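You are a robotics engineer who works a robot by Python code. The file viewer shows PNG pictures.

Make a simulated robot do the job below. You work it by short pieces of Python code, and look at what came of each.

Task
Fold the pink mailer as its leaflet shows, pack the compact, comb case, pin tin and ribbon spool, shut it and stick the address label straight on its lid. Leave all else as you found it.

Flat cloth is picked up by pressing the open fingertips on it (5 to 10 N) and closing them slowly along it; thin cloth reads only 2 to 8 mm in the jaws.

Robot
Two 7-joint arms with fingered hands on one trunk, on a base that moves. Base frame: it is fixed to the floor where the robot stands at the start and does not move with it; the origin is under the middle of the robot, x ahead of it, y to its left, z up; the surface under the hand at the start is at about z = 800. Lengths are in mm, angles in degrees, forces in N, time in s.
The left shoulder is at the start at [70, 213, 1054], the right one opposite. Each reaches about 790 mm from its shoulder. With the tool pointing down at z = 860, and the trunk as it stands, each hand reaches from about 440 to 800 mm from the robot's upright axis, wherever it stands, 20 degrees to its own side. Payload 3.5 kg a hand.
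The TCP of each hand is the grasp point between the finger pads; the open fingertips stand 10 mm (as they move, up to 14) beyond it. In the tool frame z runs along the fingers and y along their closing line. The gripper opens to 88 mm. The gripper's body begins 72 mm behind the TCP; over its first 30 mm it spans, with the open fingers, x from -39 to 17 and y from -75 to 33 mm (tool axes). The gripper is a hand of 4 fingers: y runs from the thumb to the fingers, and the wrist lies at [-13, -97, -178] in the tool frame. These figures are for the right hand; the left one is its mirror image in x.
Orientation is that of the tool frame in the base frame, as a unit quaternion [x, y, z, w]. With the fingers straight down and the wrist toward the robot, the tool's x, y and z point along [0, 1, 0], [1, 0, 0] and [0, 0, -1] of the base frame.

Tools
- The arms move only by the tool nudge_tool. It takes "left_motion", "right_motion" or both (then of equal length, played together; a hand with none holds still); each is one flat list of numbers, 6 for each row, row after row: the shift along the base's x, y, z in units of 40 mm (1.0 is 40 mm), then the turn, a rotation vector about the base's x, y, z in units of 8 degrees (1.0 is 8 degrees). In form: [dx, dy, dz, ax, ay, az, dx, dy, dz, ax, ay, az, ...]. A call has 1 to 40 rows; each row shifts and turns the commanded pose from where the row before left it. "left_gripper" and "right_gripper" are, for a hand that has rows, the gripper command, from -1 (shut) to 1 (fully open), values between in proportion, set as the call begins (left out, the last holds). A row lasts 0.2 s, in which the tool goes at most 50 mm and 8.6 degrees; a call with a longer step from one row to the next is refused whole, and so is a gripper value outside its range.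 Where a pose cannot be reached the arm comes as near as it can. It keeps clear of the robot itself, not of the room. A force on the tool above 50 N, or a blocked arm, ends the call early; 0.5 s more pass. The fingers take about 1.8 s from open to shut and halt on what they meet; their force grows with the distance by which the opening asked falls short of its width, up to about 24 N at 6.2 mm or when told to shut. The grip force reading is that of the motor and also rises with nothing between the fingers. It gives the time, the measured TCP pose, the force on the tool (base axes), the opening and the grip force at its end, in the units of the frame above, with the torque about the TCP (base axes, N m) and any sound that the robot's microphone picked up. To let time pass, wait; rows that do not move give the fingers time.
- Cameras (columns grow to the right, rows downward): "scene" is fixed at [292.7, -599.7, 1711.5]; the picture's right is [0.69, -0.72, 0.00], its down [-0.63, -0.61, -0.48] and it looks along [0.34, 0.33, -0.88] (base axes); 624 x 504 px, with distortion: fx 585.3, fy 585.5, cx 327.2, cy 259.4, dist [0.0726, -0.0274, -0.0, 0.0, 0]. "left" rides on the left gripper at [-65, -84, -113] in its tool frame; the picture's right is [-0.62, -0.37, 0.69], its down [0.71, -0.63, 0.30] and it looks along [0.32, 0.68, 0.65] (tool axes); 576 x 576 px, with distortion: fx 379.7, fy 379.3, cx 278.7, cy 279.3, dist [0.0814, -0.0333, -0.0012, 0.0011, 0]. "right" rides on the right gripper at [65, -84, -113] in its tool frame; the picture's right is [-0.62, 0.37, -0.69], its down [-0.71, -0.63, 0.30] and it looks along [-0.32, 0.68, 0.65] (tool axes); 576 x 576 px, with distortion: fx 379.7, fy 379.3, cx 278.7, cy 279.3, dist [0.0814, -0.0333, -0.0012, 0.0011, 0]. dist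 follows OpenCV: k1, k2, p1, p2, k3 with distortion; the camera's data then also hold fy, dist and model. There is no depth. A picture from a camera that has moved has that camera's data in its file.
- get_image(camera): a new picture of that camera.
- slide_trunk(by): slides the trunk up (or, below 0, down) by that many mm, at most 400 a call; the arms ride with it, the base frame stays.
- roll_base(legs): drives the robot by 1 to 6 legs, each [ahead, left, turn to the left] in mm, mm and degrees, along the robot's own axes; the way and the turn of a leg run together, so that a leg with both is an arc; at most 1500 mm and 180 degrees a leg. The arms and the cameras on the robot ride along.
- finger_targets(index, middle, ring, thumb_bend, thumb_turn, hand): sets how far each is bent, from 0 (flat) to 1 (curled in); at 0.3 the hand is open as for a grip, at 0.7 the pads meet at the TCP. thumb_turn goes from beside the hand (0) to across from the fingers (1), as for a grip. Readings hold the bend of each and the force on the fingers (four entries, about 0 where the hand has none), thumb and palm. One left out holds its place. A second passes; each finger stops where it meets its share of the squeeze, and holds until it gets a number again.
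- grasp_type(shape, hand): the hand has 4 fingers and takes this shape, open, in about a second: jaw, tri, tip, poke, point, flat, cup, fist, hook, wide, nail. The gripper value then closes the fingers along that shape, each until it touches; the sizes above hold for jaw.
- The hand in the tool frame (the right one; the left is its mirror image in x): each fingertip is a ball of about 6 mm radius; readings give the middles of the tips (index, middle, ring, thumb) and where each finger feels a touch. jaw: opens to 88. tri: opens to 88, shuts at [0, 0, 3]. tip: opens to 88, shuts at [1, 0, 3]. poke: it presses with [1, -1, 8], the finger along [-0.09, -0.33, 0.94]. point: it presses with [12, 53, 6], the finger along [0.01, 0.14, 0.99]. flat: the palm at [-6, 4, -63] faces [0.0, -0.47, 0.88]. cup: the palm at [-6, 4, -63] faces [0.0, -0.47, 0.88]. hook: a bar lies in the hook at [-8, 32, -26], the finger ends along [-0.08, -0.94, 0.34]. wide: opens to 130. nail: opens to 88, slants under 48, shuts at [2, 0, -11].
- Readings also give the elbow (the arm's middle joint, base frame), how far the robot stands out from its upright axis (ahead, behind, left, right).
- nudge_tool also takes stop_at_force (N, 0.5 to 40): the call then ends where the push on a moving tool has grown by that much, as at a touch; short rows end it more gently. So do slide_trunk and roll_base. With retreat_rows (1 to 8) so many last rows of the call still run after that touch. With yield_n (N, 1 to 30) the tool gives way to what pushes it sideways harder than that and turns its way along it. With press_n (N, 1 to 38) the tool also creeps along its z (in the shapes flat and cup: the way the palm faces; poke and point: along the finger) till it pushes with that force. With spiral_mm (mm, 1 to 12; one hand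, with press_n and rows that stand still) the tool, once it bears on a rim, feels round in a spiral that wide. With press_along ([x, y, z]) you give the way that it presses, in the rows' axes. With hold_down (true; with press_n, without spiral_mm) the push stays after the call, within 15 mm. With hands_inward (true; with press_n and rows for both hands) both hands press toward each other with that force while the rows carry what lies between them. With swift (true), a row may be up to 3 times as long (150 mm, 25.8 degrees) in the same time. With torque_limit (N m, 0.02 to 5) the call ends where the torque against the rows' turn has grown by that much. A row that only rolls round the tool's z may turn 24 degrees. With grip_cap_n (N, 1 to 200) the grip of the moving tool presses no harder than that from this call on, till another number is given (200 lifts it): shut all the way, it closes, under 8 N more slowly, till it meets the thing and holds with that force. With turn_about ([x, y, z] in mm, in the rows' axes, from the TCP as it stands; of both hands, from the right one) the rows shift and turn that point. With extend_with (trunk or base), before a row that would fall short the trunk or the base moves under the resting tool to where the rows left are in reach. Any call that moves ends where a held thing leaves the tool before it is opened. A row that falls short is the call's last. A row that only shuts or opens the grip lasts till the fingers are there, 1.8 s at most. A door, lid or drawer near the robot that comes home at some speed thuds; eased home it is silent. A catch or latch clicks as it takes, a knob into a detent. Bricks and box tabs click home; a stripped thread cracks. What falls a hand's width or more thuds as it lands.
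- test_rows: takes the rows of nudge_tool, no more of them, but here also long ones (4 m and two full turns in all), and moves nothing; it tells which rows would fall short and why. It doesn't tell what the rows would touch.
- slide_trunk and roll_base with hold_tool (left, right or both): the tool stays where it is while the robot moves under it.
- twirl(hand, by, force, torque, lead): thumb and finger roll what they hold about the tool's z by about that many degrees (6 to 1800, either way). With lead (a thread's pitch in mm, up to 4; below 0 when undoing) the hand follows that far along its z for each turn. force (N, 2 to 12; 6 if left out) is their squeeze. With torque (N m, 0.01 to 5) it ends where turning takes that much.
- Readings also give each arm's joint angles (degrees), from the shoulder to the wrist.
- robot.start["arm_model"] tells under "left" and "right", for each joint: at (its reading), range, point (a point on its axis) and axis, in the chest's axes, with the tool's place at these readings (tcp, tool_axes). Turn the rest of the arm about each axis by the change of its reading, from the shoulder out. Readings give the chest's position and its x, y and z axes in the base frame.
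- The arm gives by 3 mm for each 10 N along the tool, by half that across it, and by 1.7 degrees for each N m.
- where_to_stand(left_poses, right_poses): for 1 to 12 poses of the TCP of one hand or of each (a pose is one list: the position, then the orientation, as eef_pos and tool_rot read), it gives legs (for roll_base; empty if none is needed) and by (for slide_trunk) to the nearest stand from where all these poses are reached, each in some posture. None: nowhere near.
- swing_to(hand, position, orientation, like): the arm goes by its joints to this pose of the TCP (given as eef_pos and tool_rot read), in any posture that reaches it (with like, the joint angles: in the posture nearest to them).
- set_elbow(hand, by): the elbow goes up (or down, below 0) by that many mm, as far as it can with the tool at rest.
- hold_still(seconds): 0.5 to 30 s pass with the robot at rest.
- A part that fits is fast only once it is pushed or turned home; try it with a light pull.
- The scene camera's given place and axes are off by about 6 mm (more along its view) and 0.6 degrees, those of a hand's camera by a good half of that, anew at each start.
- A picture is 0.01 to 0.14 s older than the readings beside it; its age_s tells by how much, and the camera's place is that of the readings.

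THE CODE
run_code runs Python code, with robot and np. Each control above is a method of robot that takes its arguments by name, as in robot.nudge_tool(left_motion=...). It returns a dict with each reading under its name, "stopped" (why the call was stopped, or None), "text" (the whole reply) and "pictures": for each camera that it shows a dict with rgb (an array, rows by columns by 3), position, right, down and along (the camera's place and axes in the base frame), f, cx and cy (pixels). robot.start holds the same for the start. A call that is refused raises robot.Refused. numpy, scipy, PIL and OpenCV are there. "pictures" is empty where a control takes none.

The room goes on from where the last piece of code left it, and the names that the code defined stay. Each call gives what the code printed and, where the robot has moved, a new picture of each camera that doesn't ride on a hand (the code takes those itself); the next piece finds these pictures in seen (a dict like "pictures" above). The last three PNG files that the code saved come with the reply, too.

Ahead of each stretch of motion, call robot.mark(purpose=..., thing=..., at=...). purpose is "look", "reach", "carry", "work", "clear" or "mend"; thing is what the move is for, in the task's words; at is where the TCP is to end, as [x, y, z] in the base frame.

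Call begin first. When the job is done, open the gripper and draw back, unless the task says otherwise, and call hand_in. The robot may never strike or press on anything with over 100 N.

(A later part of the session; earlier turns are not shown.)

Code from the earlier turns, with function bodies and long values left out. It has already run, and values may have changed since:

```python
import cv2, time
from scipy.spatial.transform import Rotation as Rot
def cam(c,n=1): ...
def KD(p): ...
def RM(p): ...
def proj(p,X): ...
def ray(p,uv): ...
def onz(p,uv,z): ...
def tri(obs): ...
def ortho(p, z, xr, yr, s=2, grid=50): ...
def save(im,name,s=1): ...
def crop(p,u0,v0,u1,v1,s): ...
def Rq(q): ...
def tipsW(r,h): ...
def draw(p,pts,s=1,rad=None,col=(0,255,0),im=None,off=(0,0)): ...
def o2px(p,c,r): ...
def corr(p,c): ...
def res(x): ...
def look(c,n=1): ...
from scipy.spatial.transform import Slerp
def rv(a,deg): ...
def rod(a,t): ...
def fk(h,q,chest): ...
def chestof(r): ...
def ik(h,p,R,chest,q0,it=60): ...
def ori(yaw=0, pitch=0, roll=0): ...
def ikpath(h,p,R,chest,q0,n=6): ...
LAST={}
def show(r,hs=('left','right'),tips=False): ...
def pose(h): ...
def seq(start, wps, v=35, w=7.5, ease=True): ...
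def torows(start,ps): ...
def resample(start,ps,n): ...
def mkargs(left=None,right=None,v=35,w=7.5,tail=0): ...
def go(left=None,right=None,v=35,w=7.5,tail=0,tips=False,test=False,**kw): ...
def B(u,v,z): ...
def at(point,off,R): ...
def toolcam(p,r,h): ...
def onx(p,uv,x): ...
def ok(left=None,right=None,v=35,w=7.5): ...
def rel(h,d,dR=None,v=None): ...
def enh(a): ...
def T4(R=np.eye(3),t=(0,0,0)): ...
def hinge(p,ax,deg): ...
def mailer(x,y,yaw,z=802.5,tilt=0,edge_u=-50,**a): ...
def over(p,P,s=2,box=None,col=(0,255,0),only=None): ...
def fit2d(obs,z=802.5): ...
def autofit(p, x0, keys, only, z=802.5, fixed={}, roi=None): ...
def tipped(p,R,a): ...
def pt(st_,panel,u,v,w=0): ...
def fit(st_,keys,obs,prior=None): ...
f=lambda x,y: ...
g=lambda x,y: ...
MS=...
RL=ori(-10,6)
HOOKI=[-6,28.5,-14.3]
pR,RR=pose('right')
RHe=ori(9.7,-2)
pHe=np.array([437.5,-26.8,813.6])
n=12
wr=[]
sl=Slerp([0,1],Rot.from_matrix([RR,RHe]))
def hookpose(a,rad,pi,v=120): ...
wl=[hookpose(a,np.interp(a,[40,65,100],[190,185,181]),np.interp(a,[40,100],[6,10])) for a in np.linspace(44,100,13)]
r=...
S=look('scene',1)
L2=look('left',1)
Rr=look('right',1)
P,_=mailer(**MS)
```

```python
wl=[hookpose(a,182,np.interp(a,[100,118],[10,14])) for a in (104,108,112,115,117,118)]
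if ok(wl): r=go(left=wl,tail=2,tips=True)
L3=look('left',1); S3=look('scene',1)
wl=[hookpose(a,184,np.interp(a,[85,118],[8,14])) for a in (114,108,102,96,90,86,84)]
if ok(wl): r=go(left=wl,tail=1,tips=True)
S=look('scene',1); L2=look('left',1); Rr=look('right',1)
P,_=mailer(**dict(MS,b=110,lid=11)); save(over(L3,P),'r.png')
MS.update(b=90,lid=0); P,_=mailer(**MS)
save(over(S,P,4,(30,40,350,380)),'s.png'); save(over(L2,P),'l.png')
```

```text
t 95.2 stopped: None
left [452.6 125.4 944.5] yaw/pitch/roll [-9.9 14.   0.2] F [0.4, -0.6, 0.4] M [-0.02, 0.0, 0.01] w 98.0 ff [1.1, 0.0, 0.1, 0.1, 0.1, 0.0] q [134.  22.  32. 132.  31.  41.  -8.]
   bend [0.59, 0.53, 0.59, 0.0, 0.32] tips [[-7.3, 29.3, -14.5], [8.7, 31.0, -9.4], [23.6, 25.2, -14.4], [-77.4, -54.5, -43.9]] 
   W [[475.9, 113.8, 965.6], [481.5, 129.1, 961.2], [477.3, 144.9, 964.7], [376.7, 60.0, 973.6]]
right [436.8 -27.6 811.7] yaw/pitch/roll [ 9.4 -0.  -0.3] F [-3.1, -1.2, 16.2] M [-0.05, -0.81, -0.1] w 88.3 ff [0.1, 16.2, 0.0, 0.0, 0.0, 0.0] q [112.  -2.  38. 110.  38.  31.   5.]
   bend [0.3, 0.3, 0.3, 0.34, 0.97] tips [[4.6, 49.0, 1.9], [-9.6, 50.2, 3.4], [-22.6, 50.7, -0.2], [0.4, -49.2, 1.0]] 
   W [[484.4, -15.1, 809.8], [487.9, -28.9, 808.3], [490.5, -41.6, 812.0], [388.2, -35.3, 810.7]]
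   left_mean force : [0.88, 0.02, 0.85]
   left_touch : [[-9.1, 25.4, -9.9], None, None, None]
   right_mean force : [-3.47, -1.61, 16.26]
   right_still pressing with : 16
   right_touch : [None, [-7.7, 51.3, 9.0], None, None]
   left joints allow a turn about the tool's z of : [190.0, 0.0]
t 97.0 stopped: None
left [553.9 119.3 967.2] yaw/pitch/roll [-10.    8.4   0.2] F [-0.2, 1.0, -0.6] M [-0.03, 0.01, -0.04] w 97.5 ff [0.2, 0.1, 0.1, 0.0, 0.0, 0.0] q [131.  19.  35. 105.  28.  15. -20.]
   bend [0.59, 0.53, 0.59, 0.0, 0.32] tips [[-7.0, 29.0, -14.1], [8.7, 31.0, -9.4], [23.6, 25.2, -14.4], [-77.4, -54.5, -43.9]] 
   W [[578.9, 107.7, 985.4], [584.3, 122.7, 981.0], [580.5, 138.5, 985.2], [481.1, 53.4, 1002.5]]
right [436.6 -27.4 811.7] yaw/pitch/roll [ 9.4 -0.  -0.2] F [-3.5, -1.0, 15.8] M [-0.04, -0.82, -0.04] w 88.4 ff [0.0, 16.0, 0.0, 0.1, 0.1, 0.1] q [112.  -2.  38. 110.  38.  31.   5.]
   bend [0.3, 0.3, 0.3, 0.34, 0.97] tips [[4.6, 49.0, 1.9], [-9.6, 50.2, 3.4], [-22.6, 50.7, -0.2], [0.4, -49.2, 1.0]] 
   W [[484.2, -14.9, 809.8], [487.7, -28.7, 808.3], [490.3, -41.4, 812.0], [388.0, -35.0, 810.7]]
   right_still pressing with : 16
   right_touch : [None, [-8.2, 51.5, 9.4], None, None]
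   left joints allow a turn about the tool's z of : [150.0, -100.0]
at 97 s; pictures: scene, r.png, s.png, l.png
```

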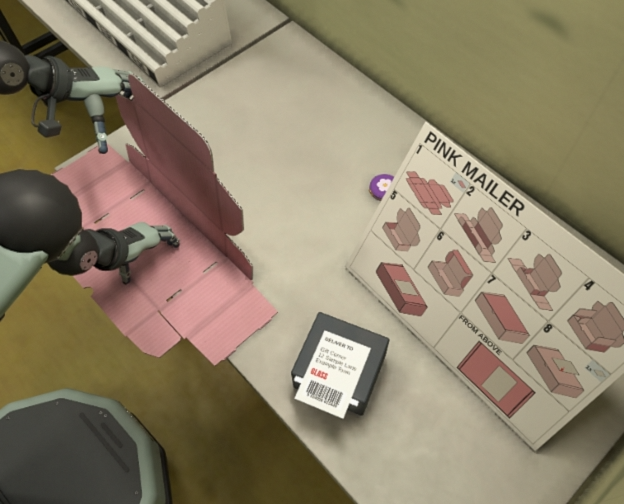

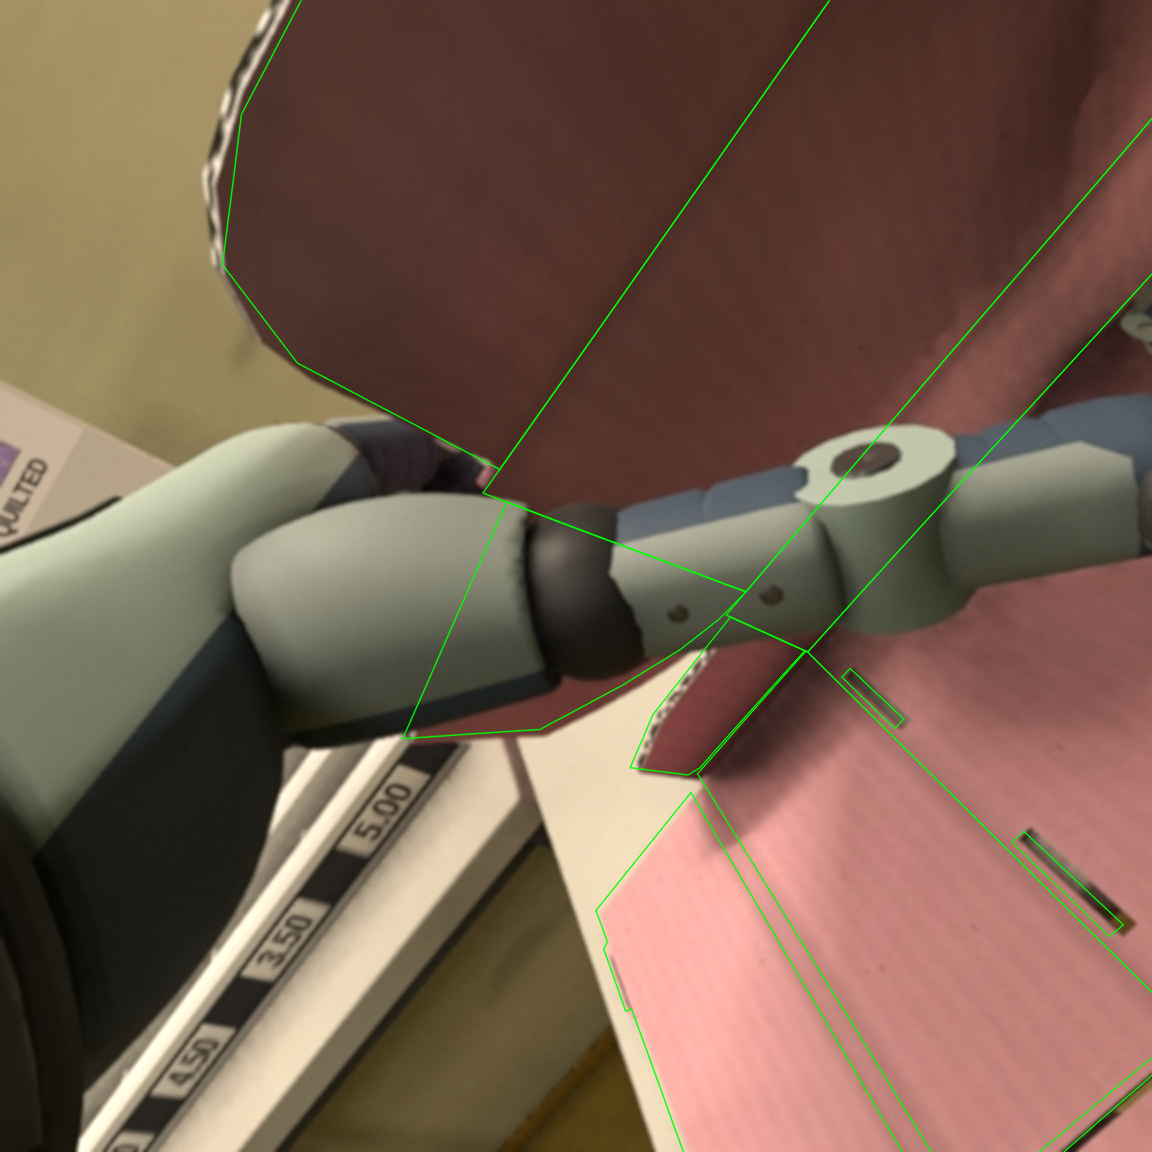

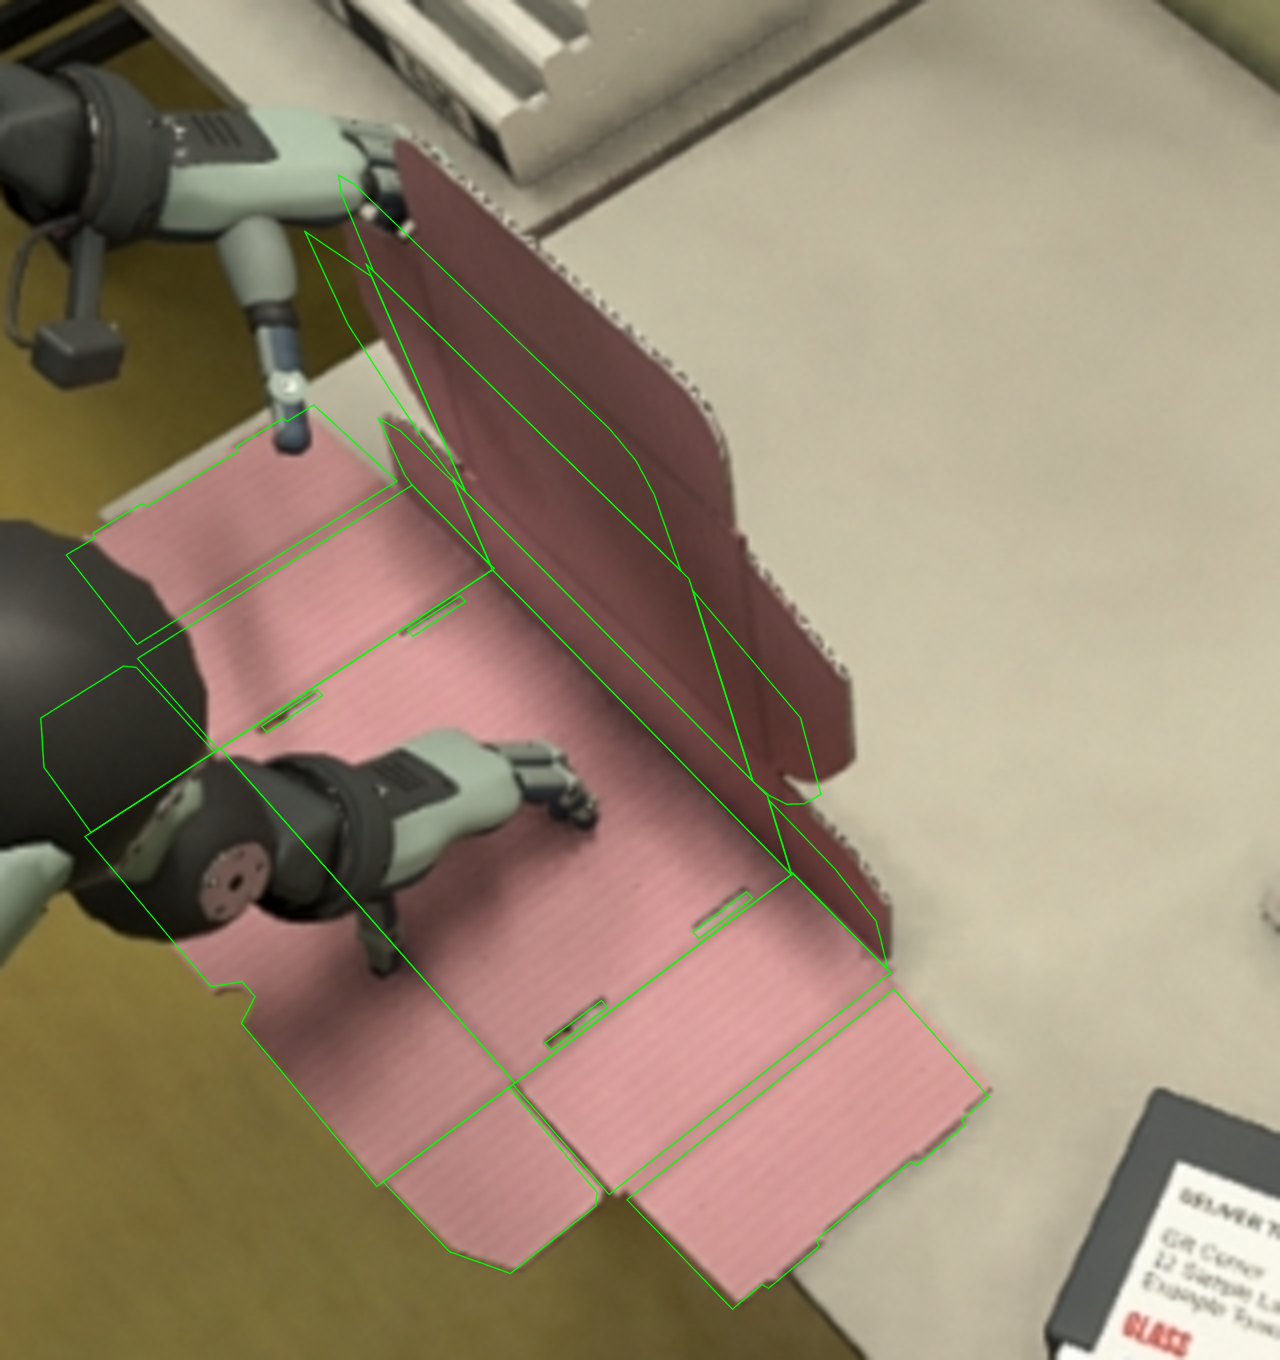

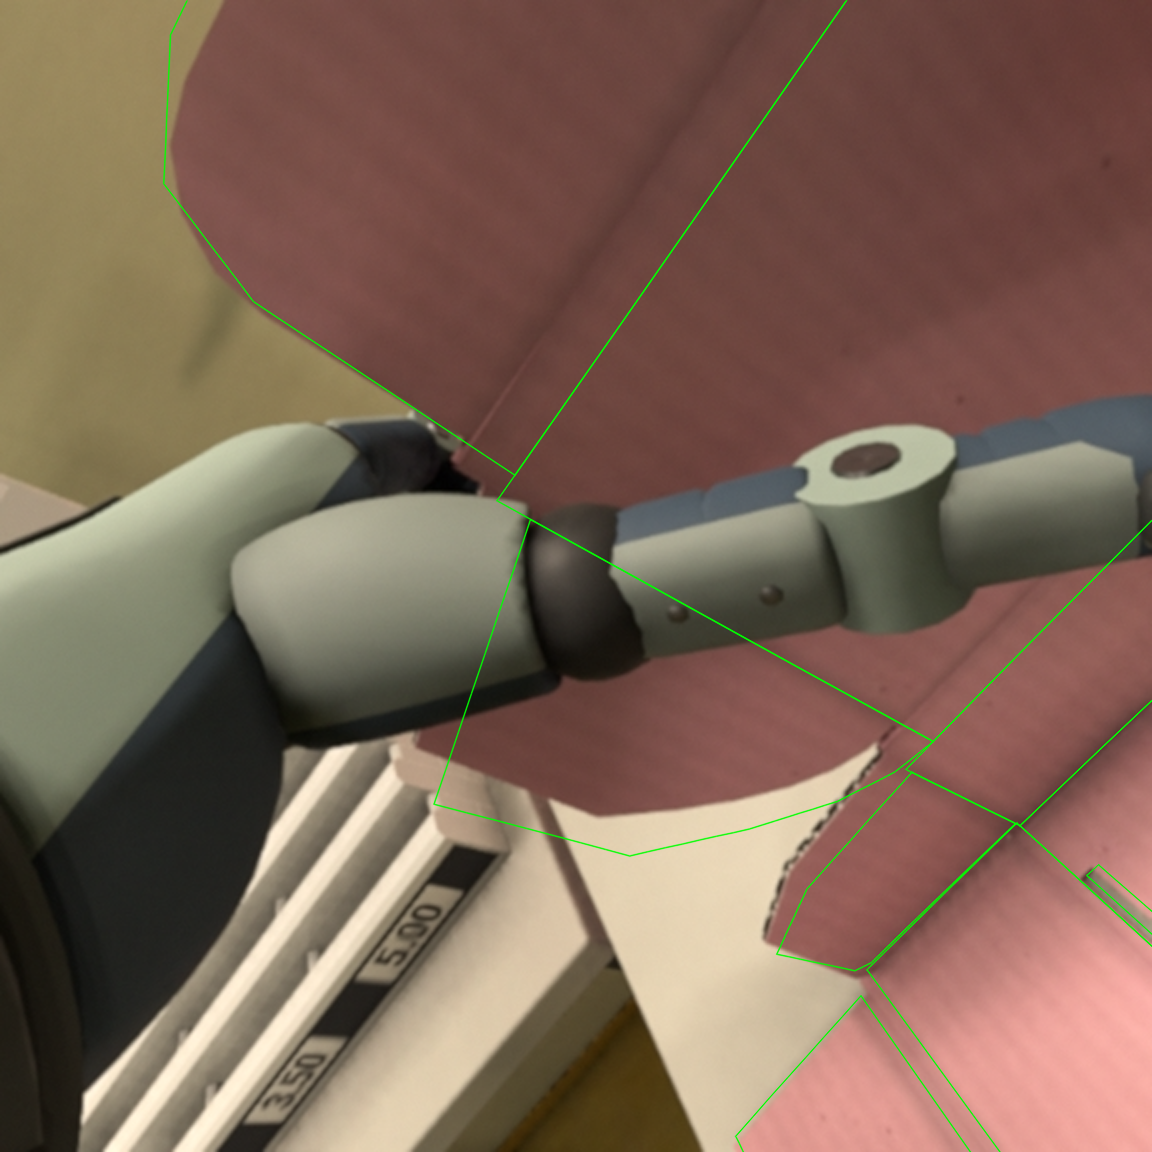

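```python
wl=[hookpose(a,182,8) for a in (92,100,108,115,121,125,128,129)]
wl2=[hookpose(a,184,8) for a in (126,120,112,104,97,91,86,83)]
if ok(wl+wl2):
    r=go(left=wl,tail=2,tips=True)
    L3=look('left',1); S3=look('scene',1)
    r=go(left=wl2,tail=1,tips=True)
S=look('scene',1); L2=look('left',1); Rr=look('right',1)
P,_=mailer(**dict(MS,b=121,lid=11)); save(over(S3,P,4,(30,40,350,380)),'r.png')
MS.update(b=90,lid=0); P,_=mailer(**MS)
save(over(S,P,4,(30,40,350,380)),'s.png'); save(over(L2,P),'l.png')
```

```text
t 99.2 stopped: None
left [418.  125.4 930.2] yaw/pitch/roll [-10.1   7.7  -0.1] F [2.4, -0.2, 0.8] M [0.0, -0.01, 0.03] w 98.1 ff [1.9, 0.0, 0.1, 0.0, 0.0, 0.0] q [135.  21.  34. 136.  35.  36.  -4.]
   bend [0.58, 0.53, 0.59, 0.0, 0.32] tips [[-5.8, 28.9, -14.2], [8.7, 31.0, -9.4], [23.6, 25.2, -14.4], [-77.4, -54.5, -43.9]] 
   W [[443.3, 115.0, 948.1], [448.5, 128.8, 943.6], [444.8, 144.6, 947.8], [345.5, 59.8, 966.6]]
right [436.4 -27.6 811.8] yaw/pitch/roll [ 9.4 -0.  -0.3] F [-5.4, -2.3, 15.6] M [-0.01, -0.81, -0.06] w 88.5 ff [0.0, 16.3, 0.1, 0.0, 0.1, 0.1] q [112.  -2.  38. 110.  38.  31.   5.]
   bend [0.3, 0.3, 0.3, 0.34, 0.97] tips [[4.6, 49.0, 1.9], [-9.6, 50.2, 3.4], [-22.6, 50.7, -0.2], [0.4, -49.2, 1.0]] 
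   W [[484.0, -15.1, 809.9], [487.5, -28.9, 808.4], [490.1, -41.6, 812.1], [387.8, -35.3, 810.8]]
   left_mean force : [1.74, 0.32, 1.34]
   left_touch : [[-9.4, 25.9, -8.8], None, None, None]
   right_mean force : [-4.11, -1.95, 16.82]
   right_still pressing with : 16
   right_touch : [None, [-7.7, 51.7, 9.7], None, None]
   left joints allow a turn about the tool's z of : [190.0, -220.0]
t 101.3 stopped: None
left [556.8 120.1 966.5] yaw/pitch/roll [-10.2   8.1  -0. ] F [0.5, 0.1, -1.2] M [0.0, 0.0, -0.01] w 97.3 ff [0.0, 0.1, 0.0, 0.1, 0.0, 0.0] q [130.  19.  34. 104.  27.  14. -20.]
   bend [0.59, 0.53, 0.59, 0.0, 0.32] tips [[-7.2, 28.8, -13.8], [8.7, 31.0, -9.4], [23.6, 25.2, -14.4], [-77.4, -54.5, -43.9]] 
   W [[581.7, 108.3, 984.2], [587.3, 123.5, 980.2], [583.5, 139.3, 984.3], [484.0, 54.5, 1002.3]]
right [436.5 -27.6 811.6] yaw/pitch/roll [ 9.4 -0.  -0.2] F [-4.5, -0.9, 15.7] M [-0.02, -0.78, -0.06] w 88.4 ff [0.1, 15.8, 0.0, 0.1, 0.1, 0.0] q [112.  -2.  38. 110.  38.  31.   5.]
   bend [0.3, 0.3, 0.3, 0.34, 0.97] tips [[4.6, 49.0, 1.9], [-9.6, 50.2, 3.4], [-22.6, 50.7, -0.2], [0.4, -49.2, 1.0]] 
   W [[484.1, -15.1, 809.7], [487.6, -28.9, 808.2], [490.2, -41.6, 811.9], [387.9, -35.2, 810.6]]
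   right_still pressing with : 16
   right_touch : [None, [-7.9, 52.1, 8.3], None, None]
   left joints allow a turn about the tool's z of : [150.0, -100.0]
at 101 s; pictures: scene, r.png, s.png, l.png
```

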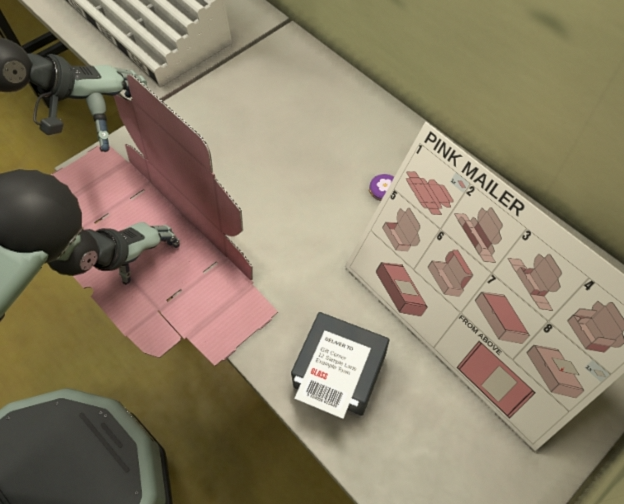

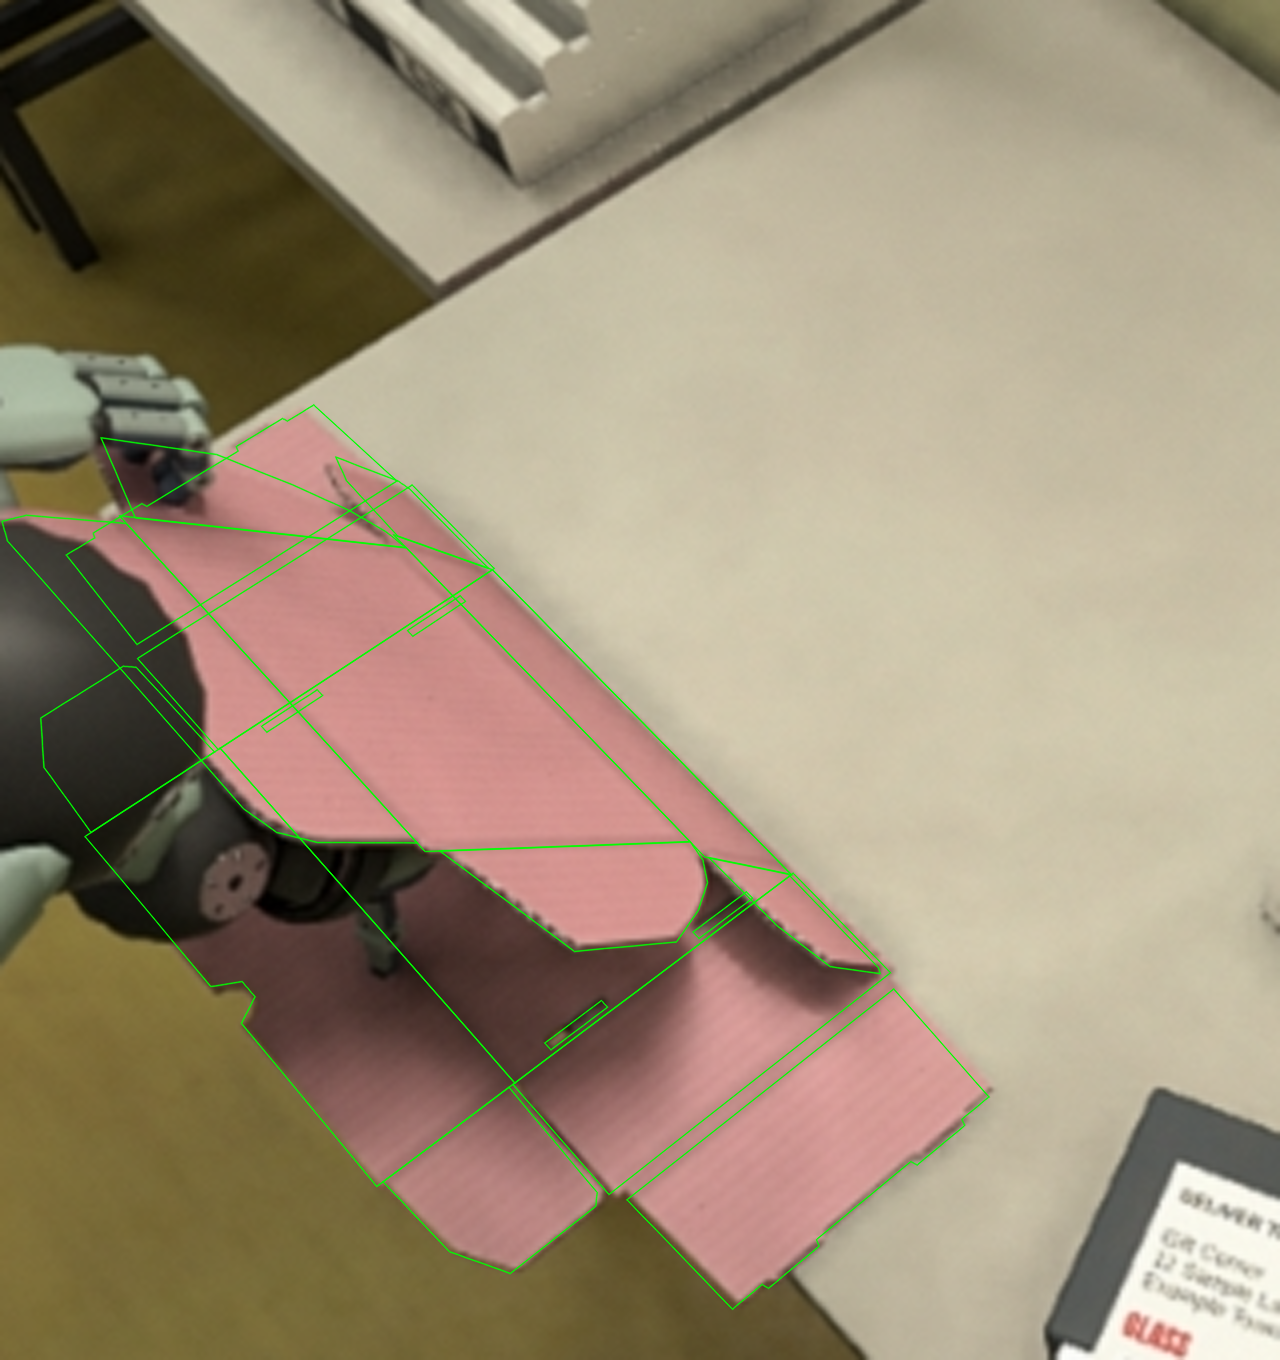

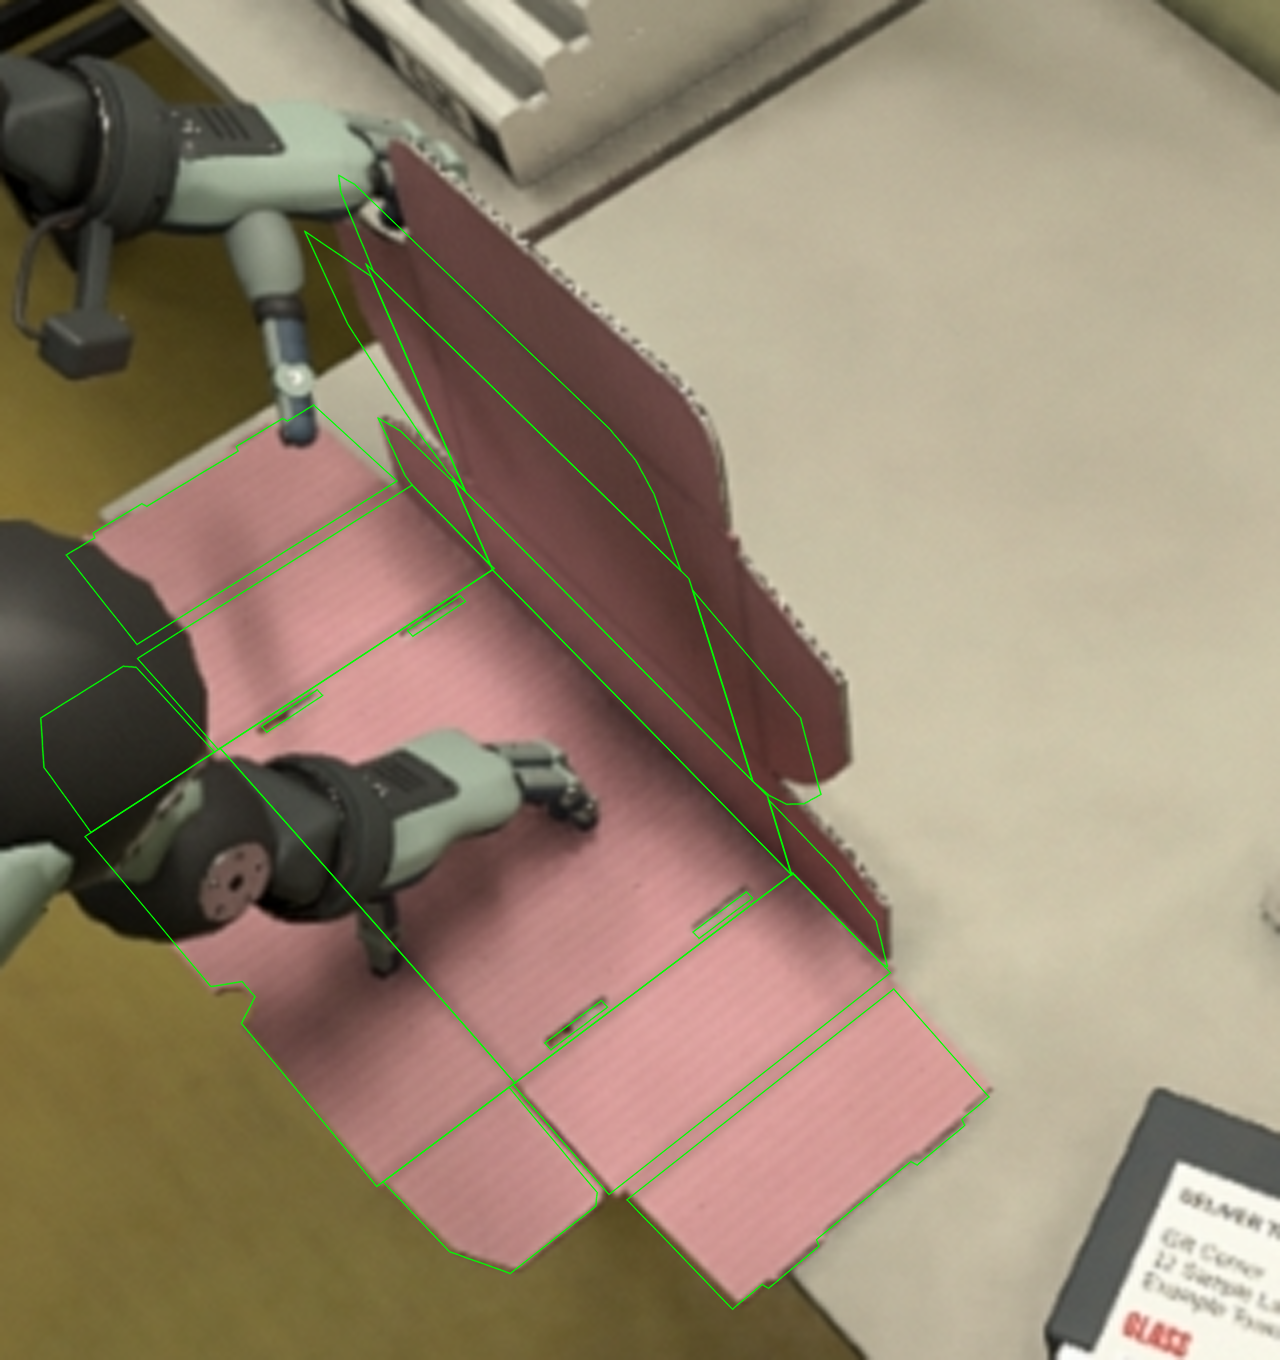

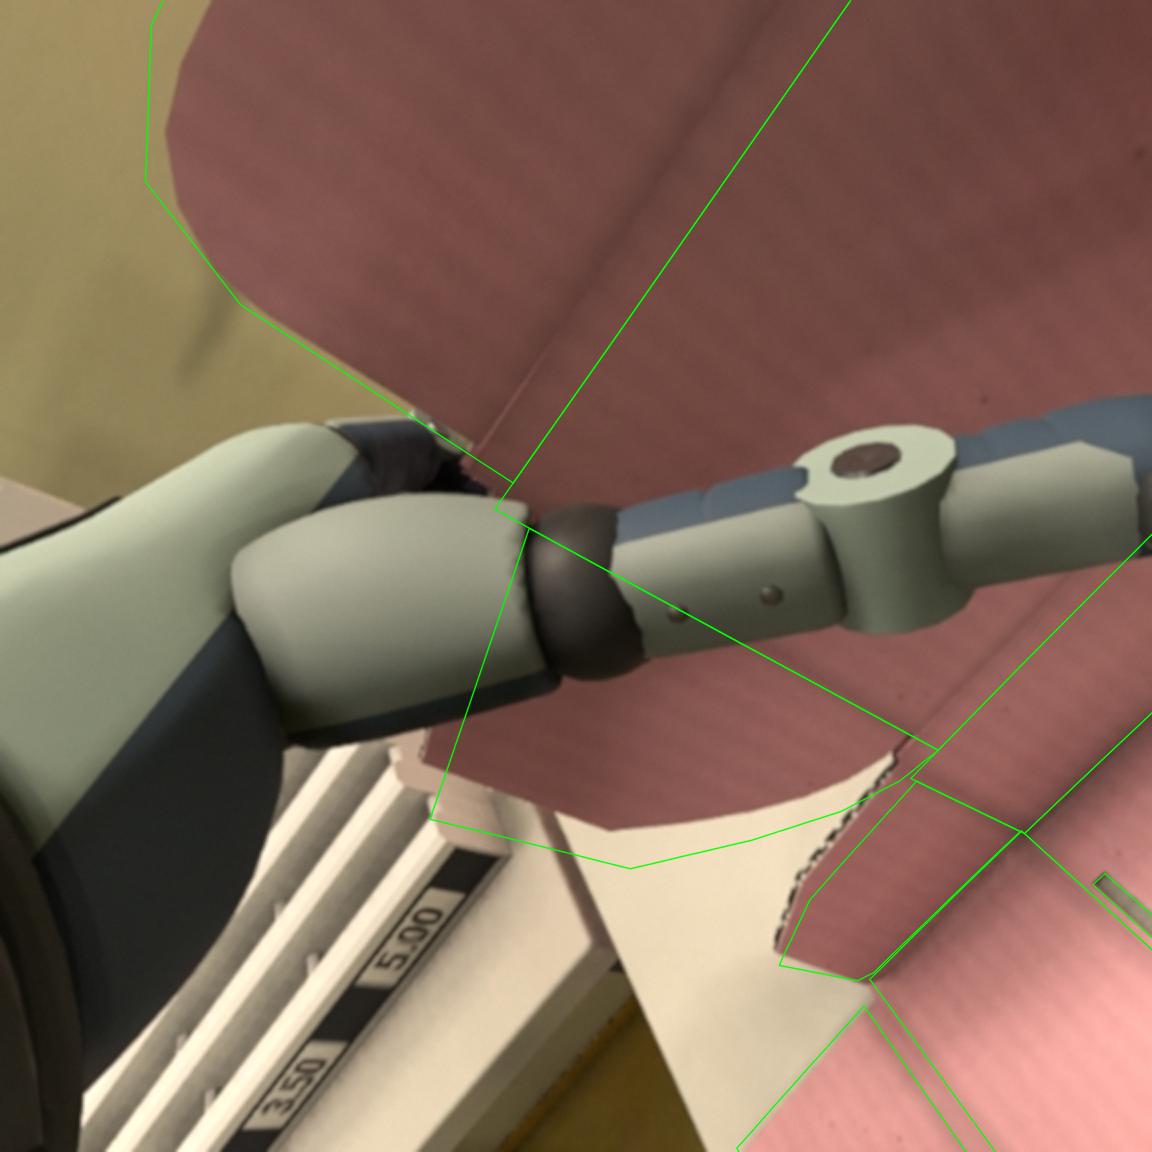

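```python
f=lambda x,y:(x/4+30-.5,y/4+40-.5)
MS.update(b=85,lid=0)
MS=fit(MS,['x','y','yaw','b','lid'],[('dR',(258,-163),S,f(845,684)),('floor',(39,109.5),S,f(430,616)),('floor',(39,-109.5),S,f(722,911)),('floor',(-39,109.5),S,f(287,712)),('floor',(-39,-109.5),S,f(577,1022)),('iR',(68,-256),S,f(991,1091)),('iR',(-68,-256),S,f(736,1304)),('dL',(258,163),L2,g(423,762)),('dL',(203,163),L2,g(610,830)),('beL',(124,182.5),L2,g(776,951)),('beR',(124,-182.5),S,f(886,910)),('floor',(54,109.5),L2,g(1097,876))])
BC=np.array([MS['x'],MS['y']]); BT=MS['yaw']
RH=ori(72,0); pH=B(3,-48,815)
wr=[rel('right',[0,0,16],v=8),(pH+[0,0,14],RH,10),(pH,RH,7)]
RL=ori(-10,8)
wl=[rel('left',[6,20,2],v=20),rel('left',[4,75,0]),([470,190,935],RL),([350,120,860],ori(-8,8))]
robot.mark(purpose='reach',thing='pink mailer front wall',at=[350,120,860])
if ok(wl,wr):
    r=go(left=wl,right=wr,v=30,right_gripper=-1,tips=True)
    r=robot.grasp_type(shape='nail',hand='left'); show(r,tips=True)
```

```text
{'x': 470.3, 'y': -5.0, 'yaw': -2.5, 'tilt': 0, 'b': 83.9, 'lid': -0.1} res [0.9 1.3 0.9 1.3 0.8 0.4 0.9 2.2 0.4 2.2 0.4 2.1]
t 105.3 stopped: None
left [350.5 120.1 859.9] yaw/pitch/roll [-8.1  7.9 -0. ] F [0.0, 0.3, 0.7] M [0.02, 0.02, -0.03] w 97.3 ff [0.0, 0.0, 0.0, 0.0, 0.0, 0.0] q [122.  -3.  30. 143.  50.  57.  36.]
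   bend [0.59, 0.53, 0.59, 0.0, 0.32] tips [[-7.2, 28.8, -13.8], [8.7, 31.0, -9.4], [23.6, 25.2, -14.4], [-77.4, -54.5, -43.9]] 
   W [[375.9, 109.2, 877.5], [380.8, 124.6, 873.5], [376.6, 140.3, 877.6], [280.2, 51.9, 895.9]]
right [470.9 -50.  814.1] yaw/pitch/roll [72.3 -1.4  0.1] F [0.2, 2.7, 8.7] M [0.1, 0.07, -0.01] w 0.0 ff [12.0, 0.1, 0.0, 0.0, 0.0, 0.0] q [111.  10.  22.  92. -11. -11. -73.]
   bend [0.7, 0.71, 0.71, 0.7, 1.0] tips [[5.3, 2.8, 4.2], [-9.3, 1.5, 3.7], [-24.3, 3.4, -0.3], [0.4, -4.2, 2.0]] 
   W [[466.7, -45.8, 809.8], [480.2, -51.5, 810.3], [495.1, -54.2, 814.3], [469.2, -53.9, 812.2]]
   right_touch : [[7.1, 3.9, 8.2], None, None, None]
   left joints allow a turn about the tool's z of : [0.0, 0.0]
   right joints allow a turn about the tool's z of : [140.0, -180.0]
t 106.2 stopped: None
left [351.  119.9 860.2] yaw/pitch/roll [-8.   8.   0.1] F [-0.4, -0.3, 0.4] M [-0.03, 0.0, -0.04] w 84.6 ff [0.0, 0.0, 0.1, 0.0, 0.0, 0.0] q [122.  -3.  30. 143.  50.  57.  36.]
   bend [0.32, 0.9, 0.93, 0.25, 0.94] tips [[-1.3, 47.0, 2.1], [7.7, -2.8, -36.0], [21.0, -4.6, -43.8], [-6.6, -51.6, 1.7]] 
   W [[397.2, 112.1, 864.6], [344.4, 128.6, 895.5], [343.4, 142.1, 903.0], [299.7, 120.5, 851.4]]
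right [471.3 -50.9 812.3] yaw/pitch/roll [72.1 -1.6  0.1] F [1.7, 1.9, 7.4] M [0.03, 0.01, -0.01] w 0.0 ff [0.1, 0.1, 0.0, 0.1, 0.0, 0.0] q [111.  10.  21.  92. -11. -11. -73.]
   bend [0.71, 0.72, 0.71, 0.75, 1.0] tips [[5.0, -0.5, 1.8], [-10.9, 0.2, 1.8], [-22.4, 1.5, -0.1], [-2.3, 2.8, -0.4]] 
   W [[466.4, -49.9, 810.5], [481.7, -54.1, 810.5], [493.1, -56.4, 812.3], [474.4, -48.9, 812.6]]
at 106 s; pictures: scene
```

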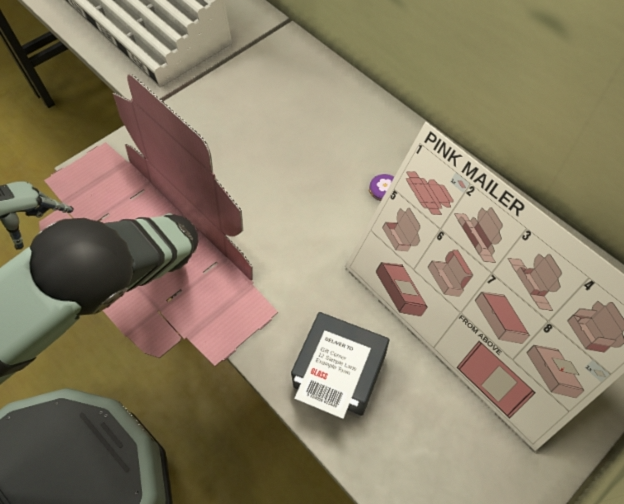

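```python
THN=[-0.5,-26.2,-11.2]
def frontpose(a,rad,pi,v=72,yaw=-8,w=-9):
    s=dict(MS); s.update(f=a); R=ori(yaw,pi); return (at(pt(s,'front',-74-rad,v,w),THN,R),R)
pre=[frontpose(0,68+13,9,w=25),frontpose(0,68+12,9,w=-12),frontpose(0,62,9,w=-11.5)]
arc=[frontpose(a,np.interp(a,[0,40,115],[62,59,56]),np.interp(a,[0,60,115],[9,6,6])) for a in np.linspace(0,115,16)]
print([a[0] for a in pre],arc[-1][0]); print(ok(pre+arc)); print(LAST['trunk travel left (down, up)'],LAST['chest position'])
for dz in (0,50,100):
    c=chestof(LAST); c=(c[0]+[0,0,dz],c[1]); q=LAST['left_joint angles']
    for w_ in pre+arc[::5]:
        q,ep,er,_=ikpath('left',w_[0],w_[1],c,q,3); print(dz,q.round(),round(ep,1))
```

```text
[array([346.02,  70.34, 820.54]), array([347.02,  70.3 , 783.54]), array([365.  ,  69.51, 784.04])] [442.04  66.19 848.66]
True
[-717.0, 123.0] [-28.4, 0.1, 1152.3]
0 [113. -22.  31. 134.  63.  54.  59.] 0.0
0 [105. -22.  27. 128.  63.  57.  57.] 0.0
0 [107. -19.  26. 126.  53.  56.  45.] 0.0
0 [108. -19.  27. 126.  53.  56.  45.] 0.0
0 [118. -13.  30. 130.  44.  50.  35.] 0.0
0 [124.  -7.  30. 127.  35.  42.  21.] 0.0
0 [123.  -4.  28. 120.  29.  37.  12.] 0.0
50 [101. -22.  26. 126.  64.  58.  57.] 0.0
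50 [ 95. -22.  22. 119.  60.  61.  52.] 0.2
50 [ 98. -22.  19. 117.  49.  59.  43.] 0.0
50 [ 98. -22.  20. 118.  49.  59.  44.] 0.0
50 [109. -20.  22. 123.  40.  53.  37.] 0.0
50 [116. -17.  21. 122.  29.  46.  25.] 0.0
50 [116. -14.  18. 115.  21.  41.  17.] 0.0
100 [ 92. -22.  21. 117.  59.  61.  51.] 0.1
100 [ 86. -22.  16. 109.  52.  62.  44.] 0.2
100 [ 88. -22.  14. 108.  43.  60.  38.] 0.2
100 [ 89. -22.  14. 108.  43.  60.  38.] 0.0
100 [ 99. -22.  16. 115.  38.  55.  35.] 0.0
100 [107. -21.  14. 114.  26.  49.  27.] 0.0
100 [107. -20.  11. 108.  19.  43.  20.] 0.0
at 106 s; pictures: scene
```

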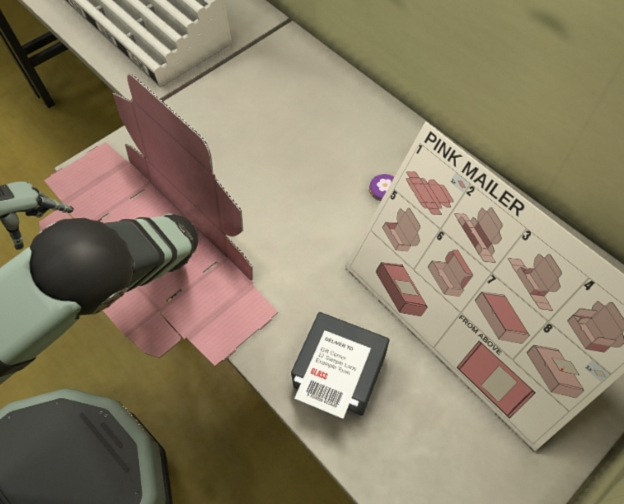

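```python
r=robot.nudge_tool(right_motion=[0]*6*4,press_n=20,press_along=[0,0,-1],hold_down=True); show(r,['right'],True)
robot.mark(purpose='reach',thing='pink mailer front wall',at=list(pre[2][0]))
r=go(left=[pre[0]],v=8,left_gripper=-0.1)
r=robot.finger_targets(index=0.02,middle=0.02,ring=0.02,hand='left'); show(r,tips=True)
time.sleep(1.0)
L2=look('left',1); Rr=look('right',1); S=look('scene',1); P,_=mailer(**MS)
save(over(L2,P),'l.png'); save(over(Rr,P),'r.png'); save(over(S,P,4,(30,40,350,380)),'s.png')
```

```text
t 107.2 stopped: None
right [471.3 -49.9 810.7] yaw/pitch/roll [72.5 -1.1 -0.2] F [-2.5, 0.1, 20.3] M [-0.04, 0.04, 0.01] w 0.0 ff [0.1, 19.5, 0.0, 0.1, 0.1, 0.0] q [110.  10.  21.  91. -11. -11. -73.]
   bend [0.72, 0.72, 0.71, 0.76, 1.0] tips [[4.8, -3.2, 2.1], [-10.4, -0.1, 0.7], [-22.4, 1.5, -0.1], [-2.3, 2.8, -0.4]] 
   W [[465.8, -51.6, 808.6], [481.2, -53.1, 810.0], [493.1, -55.2, 810.8], [474.3, -47.9, 811.1]]
   left_mean force : [0.37, 0.38, 0.13]
   right_mean force : [-0.69, 0.34, 16.49]
   right_still pressing with : 20
   right_touch : [None, [-7.1, 0.4, 4.4], None, None]
   right joints allow a turn about the tool's z of : [140.0, -180.0]
t 109.9 stopped: None
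left [348.1  71.8 818.3] yaw/pitch/roll [-7.9  9.  -0.1] F [0.1, 0.3, 0.8] M [-0.01, -0.01, 0.01] w 39.1 ff [0.1, 0.1, 0.1, 0.1, 0.0, 0.0] q [108. -14.  35. 133.  70.  56.  55.]
right [471.4 -49.8 810.6] yaw/pitch/roll [72.4 -1.4 -0.1] F [-1.9, 0.0, 21.2] M [-0.04, 0.1, -0.01] w 0.0 ff [0.0, 20.5, 0.1, 0.0, 0.0, 0.0] q [110.  10.  21.  91. -11. -11. -74.]
   right_still pressing with : 20
   right_touch : [None, [-6.7, -1.5, 3.1], None, None]
   left joints allow a turn about the tool's z of : [0.0, -200.0]
t 111.2 stopped: None
left [348.   71.5 818.3] yaw/pitch/roll [-7.9  9.  -0.1] F [0.2, -0.7, -0.2] M [0.04, -0.04, 0.0] w 60.7 ff [0.1, 0.0, 0.1, 0.0, 0.0, 0.0] q [108. -14.  35. 133.  70.  56.  55.]
   bend [0.35, 0.76, 0.79, 0.38, 1.0] tips [[-6.6, 49.0, -6.6], [8.1, 9.3, -17.3], [21.9, 3.1, -24.4], [0.5, -26.4, -11.1]] 
   W [[394.0, 58.5, 832.5], [355.5, 78.7, 836.8], [350.3, 93.3, 842.8], [320.5, 75.8, 825.1]]
right [471.4 -49.8 810.6] yaw/pitch/roll [72.4 -1.4 -0.1] F [-2.9, 0.5, 21.3] M [-0.05, 0.04, 0.0] w 0.0 ff [0.1, 20.5, 0.1, 0.0, 0.0, 0.0] q [110.  10.  21.  91. -11. -11. -74.]
   bend [0.72, 0.72, 0.71, 0.76, 1.0] tips [[4.4, -3.1, 0.4], [-9.9, -1.5, 1.2], [-22.4, 1.5, -0.1], [-2.2, 4.5, -1.4]] 
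   W [[466.3, -51.4, 810.3], [480.4, -54.3, 809.5], [493.2, -55.1, 810.7], [474.9, -46.1, 811.9]]
   left_mean force : [-0.06, -0.16, 0.05]
   right_mean force : [-2.35, 0.14, 20.82]
   right_still pressing with : 20
   right_touch : [None, [-6.7, -0.2, 4.2], None, None]
at 111 s; pictures: scene, l.png, r.png, s.png
```

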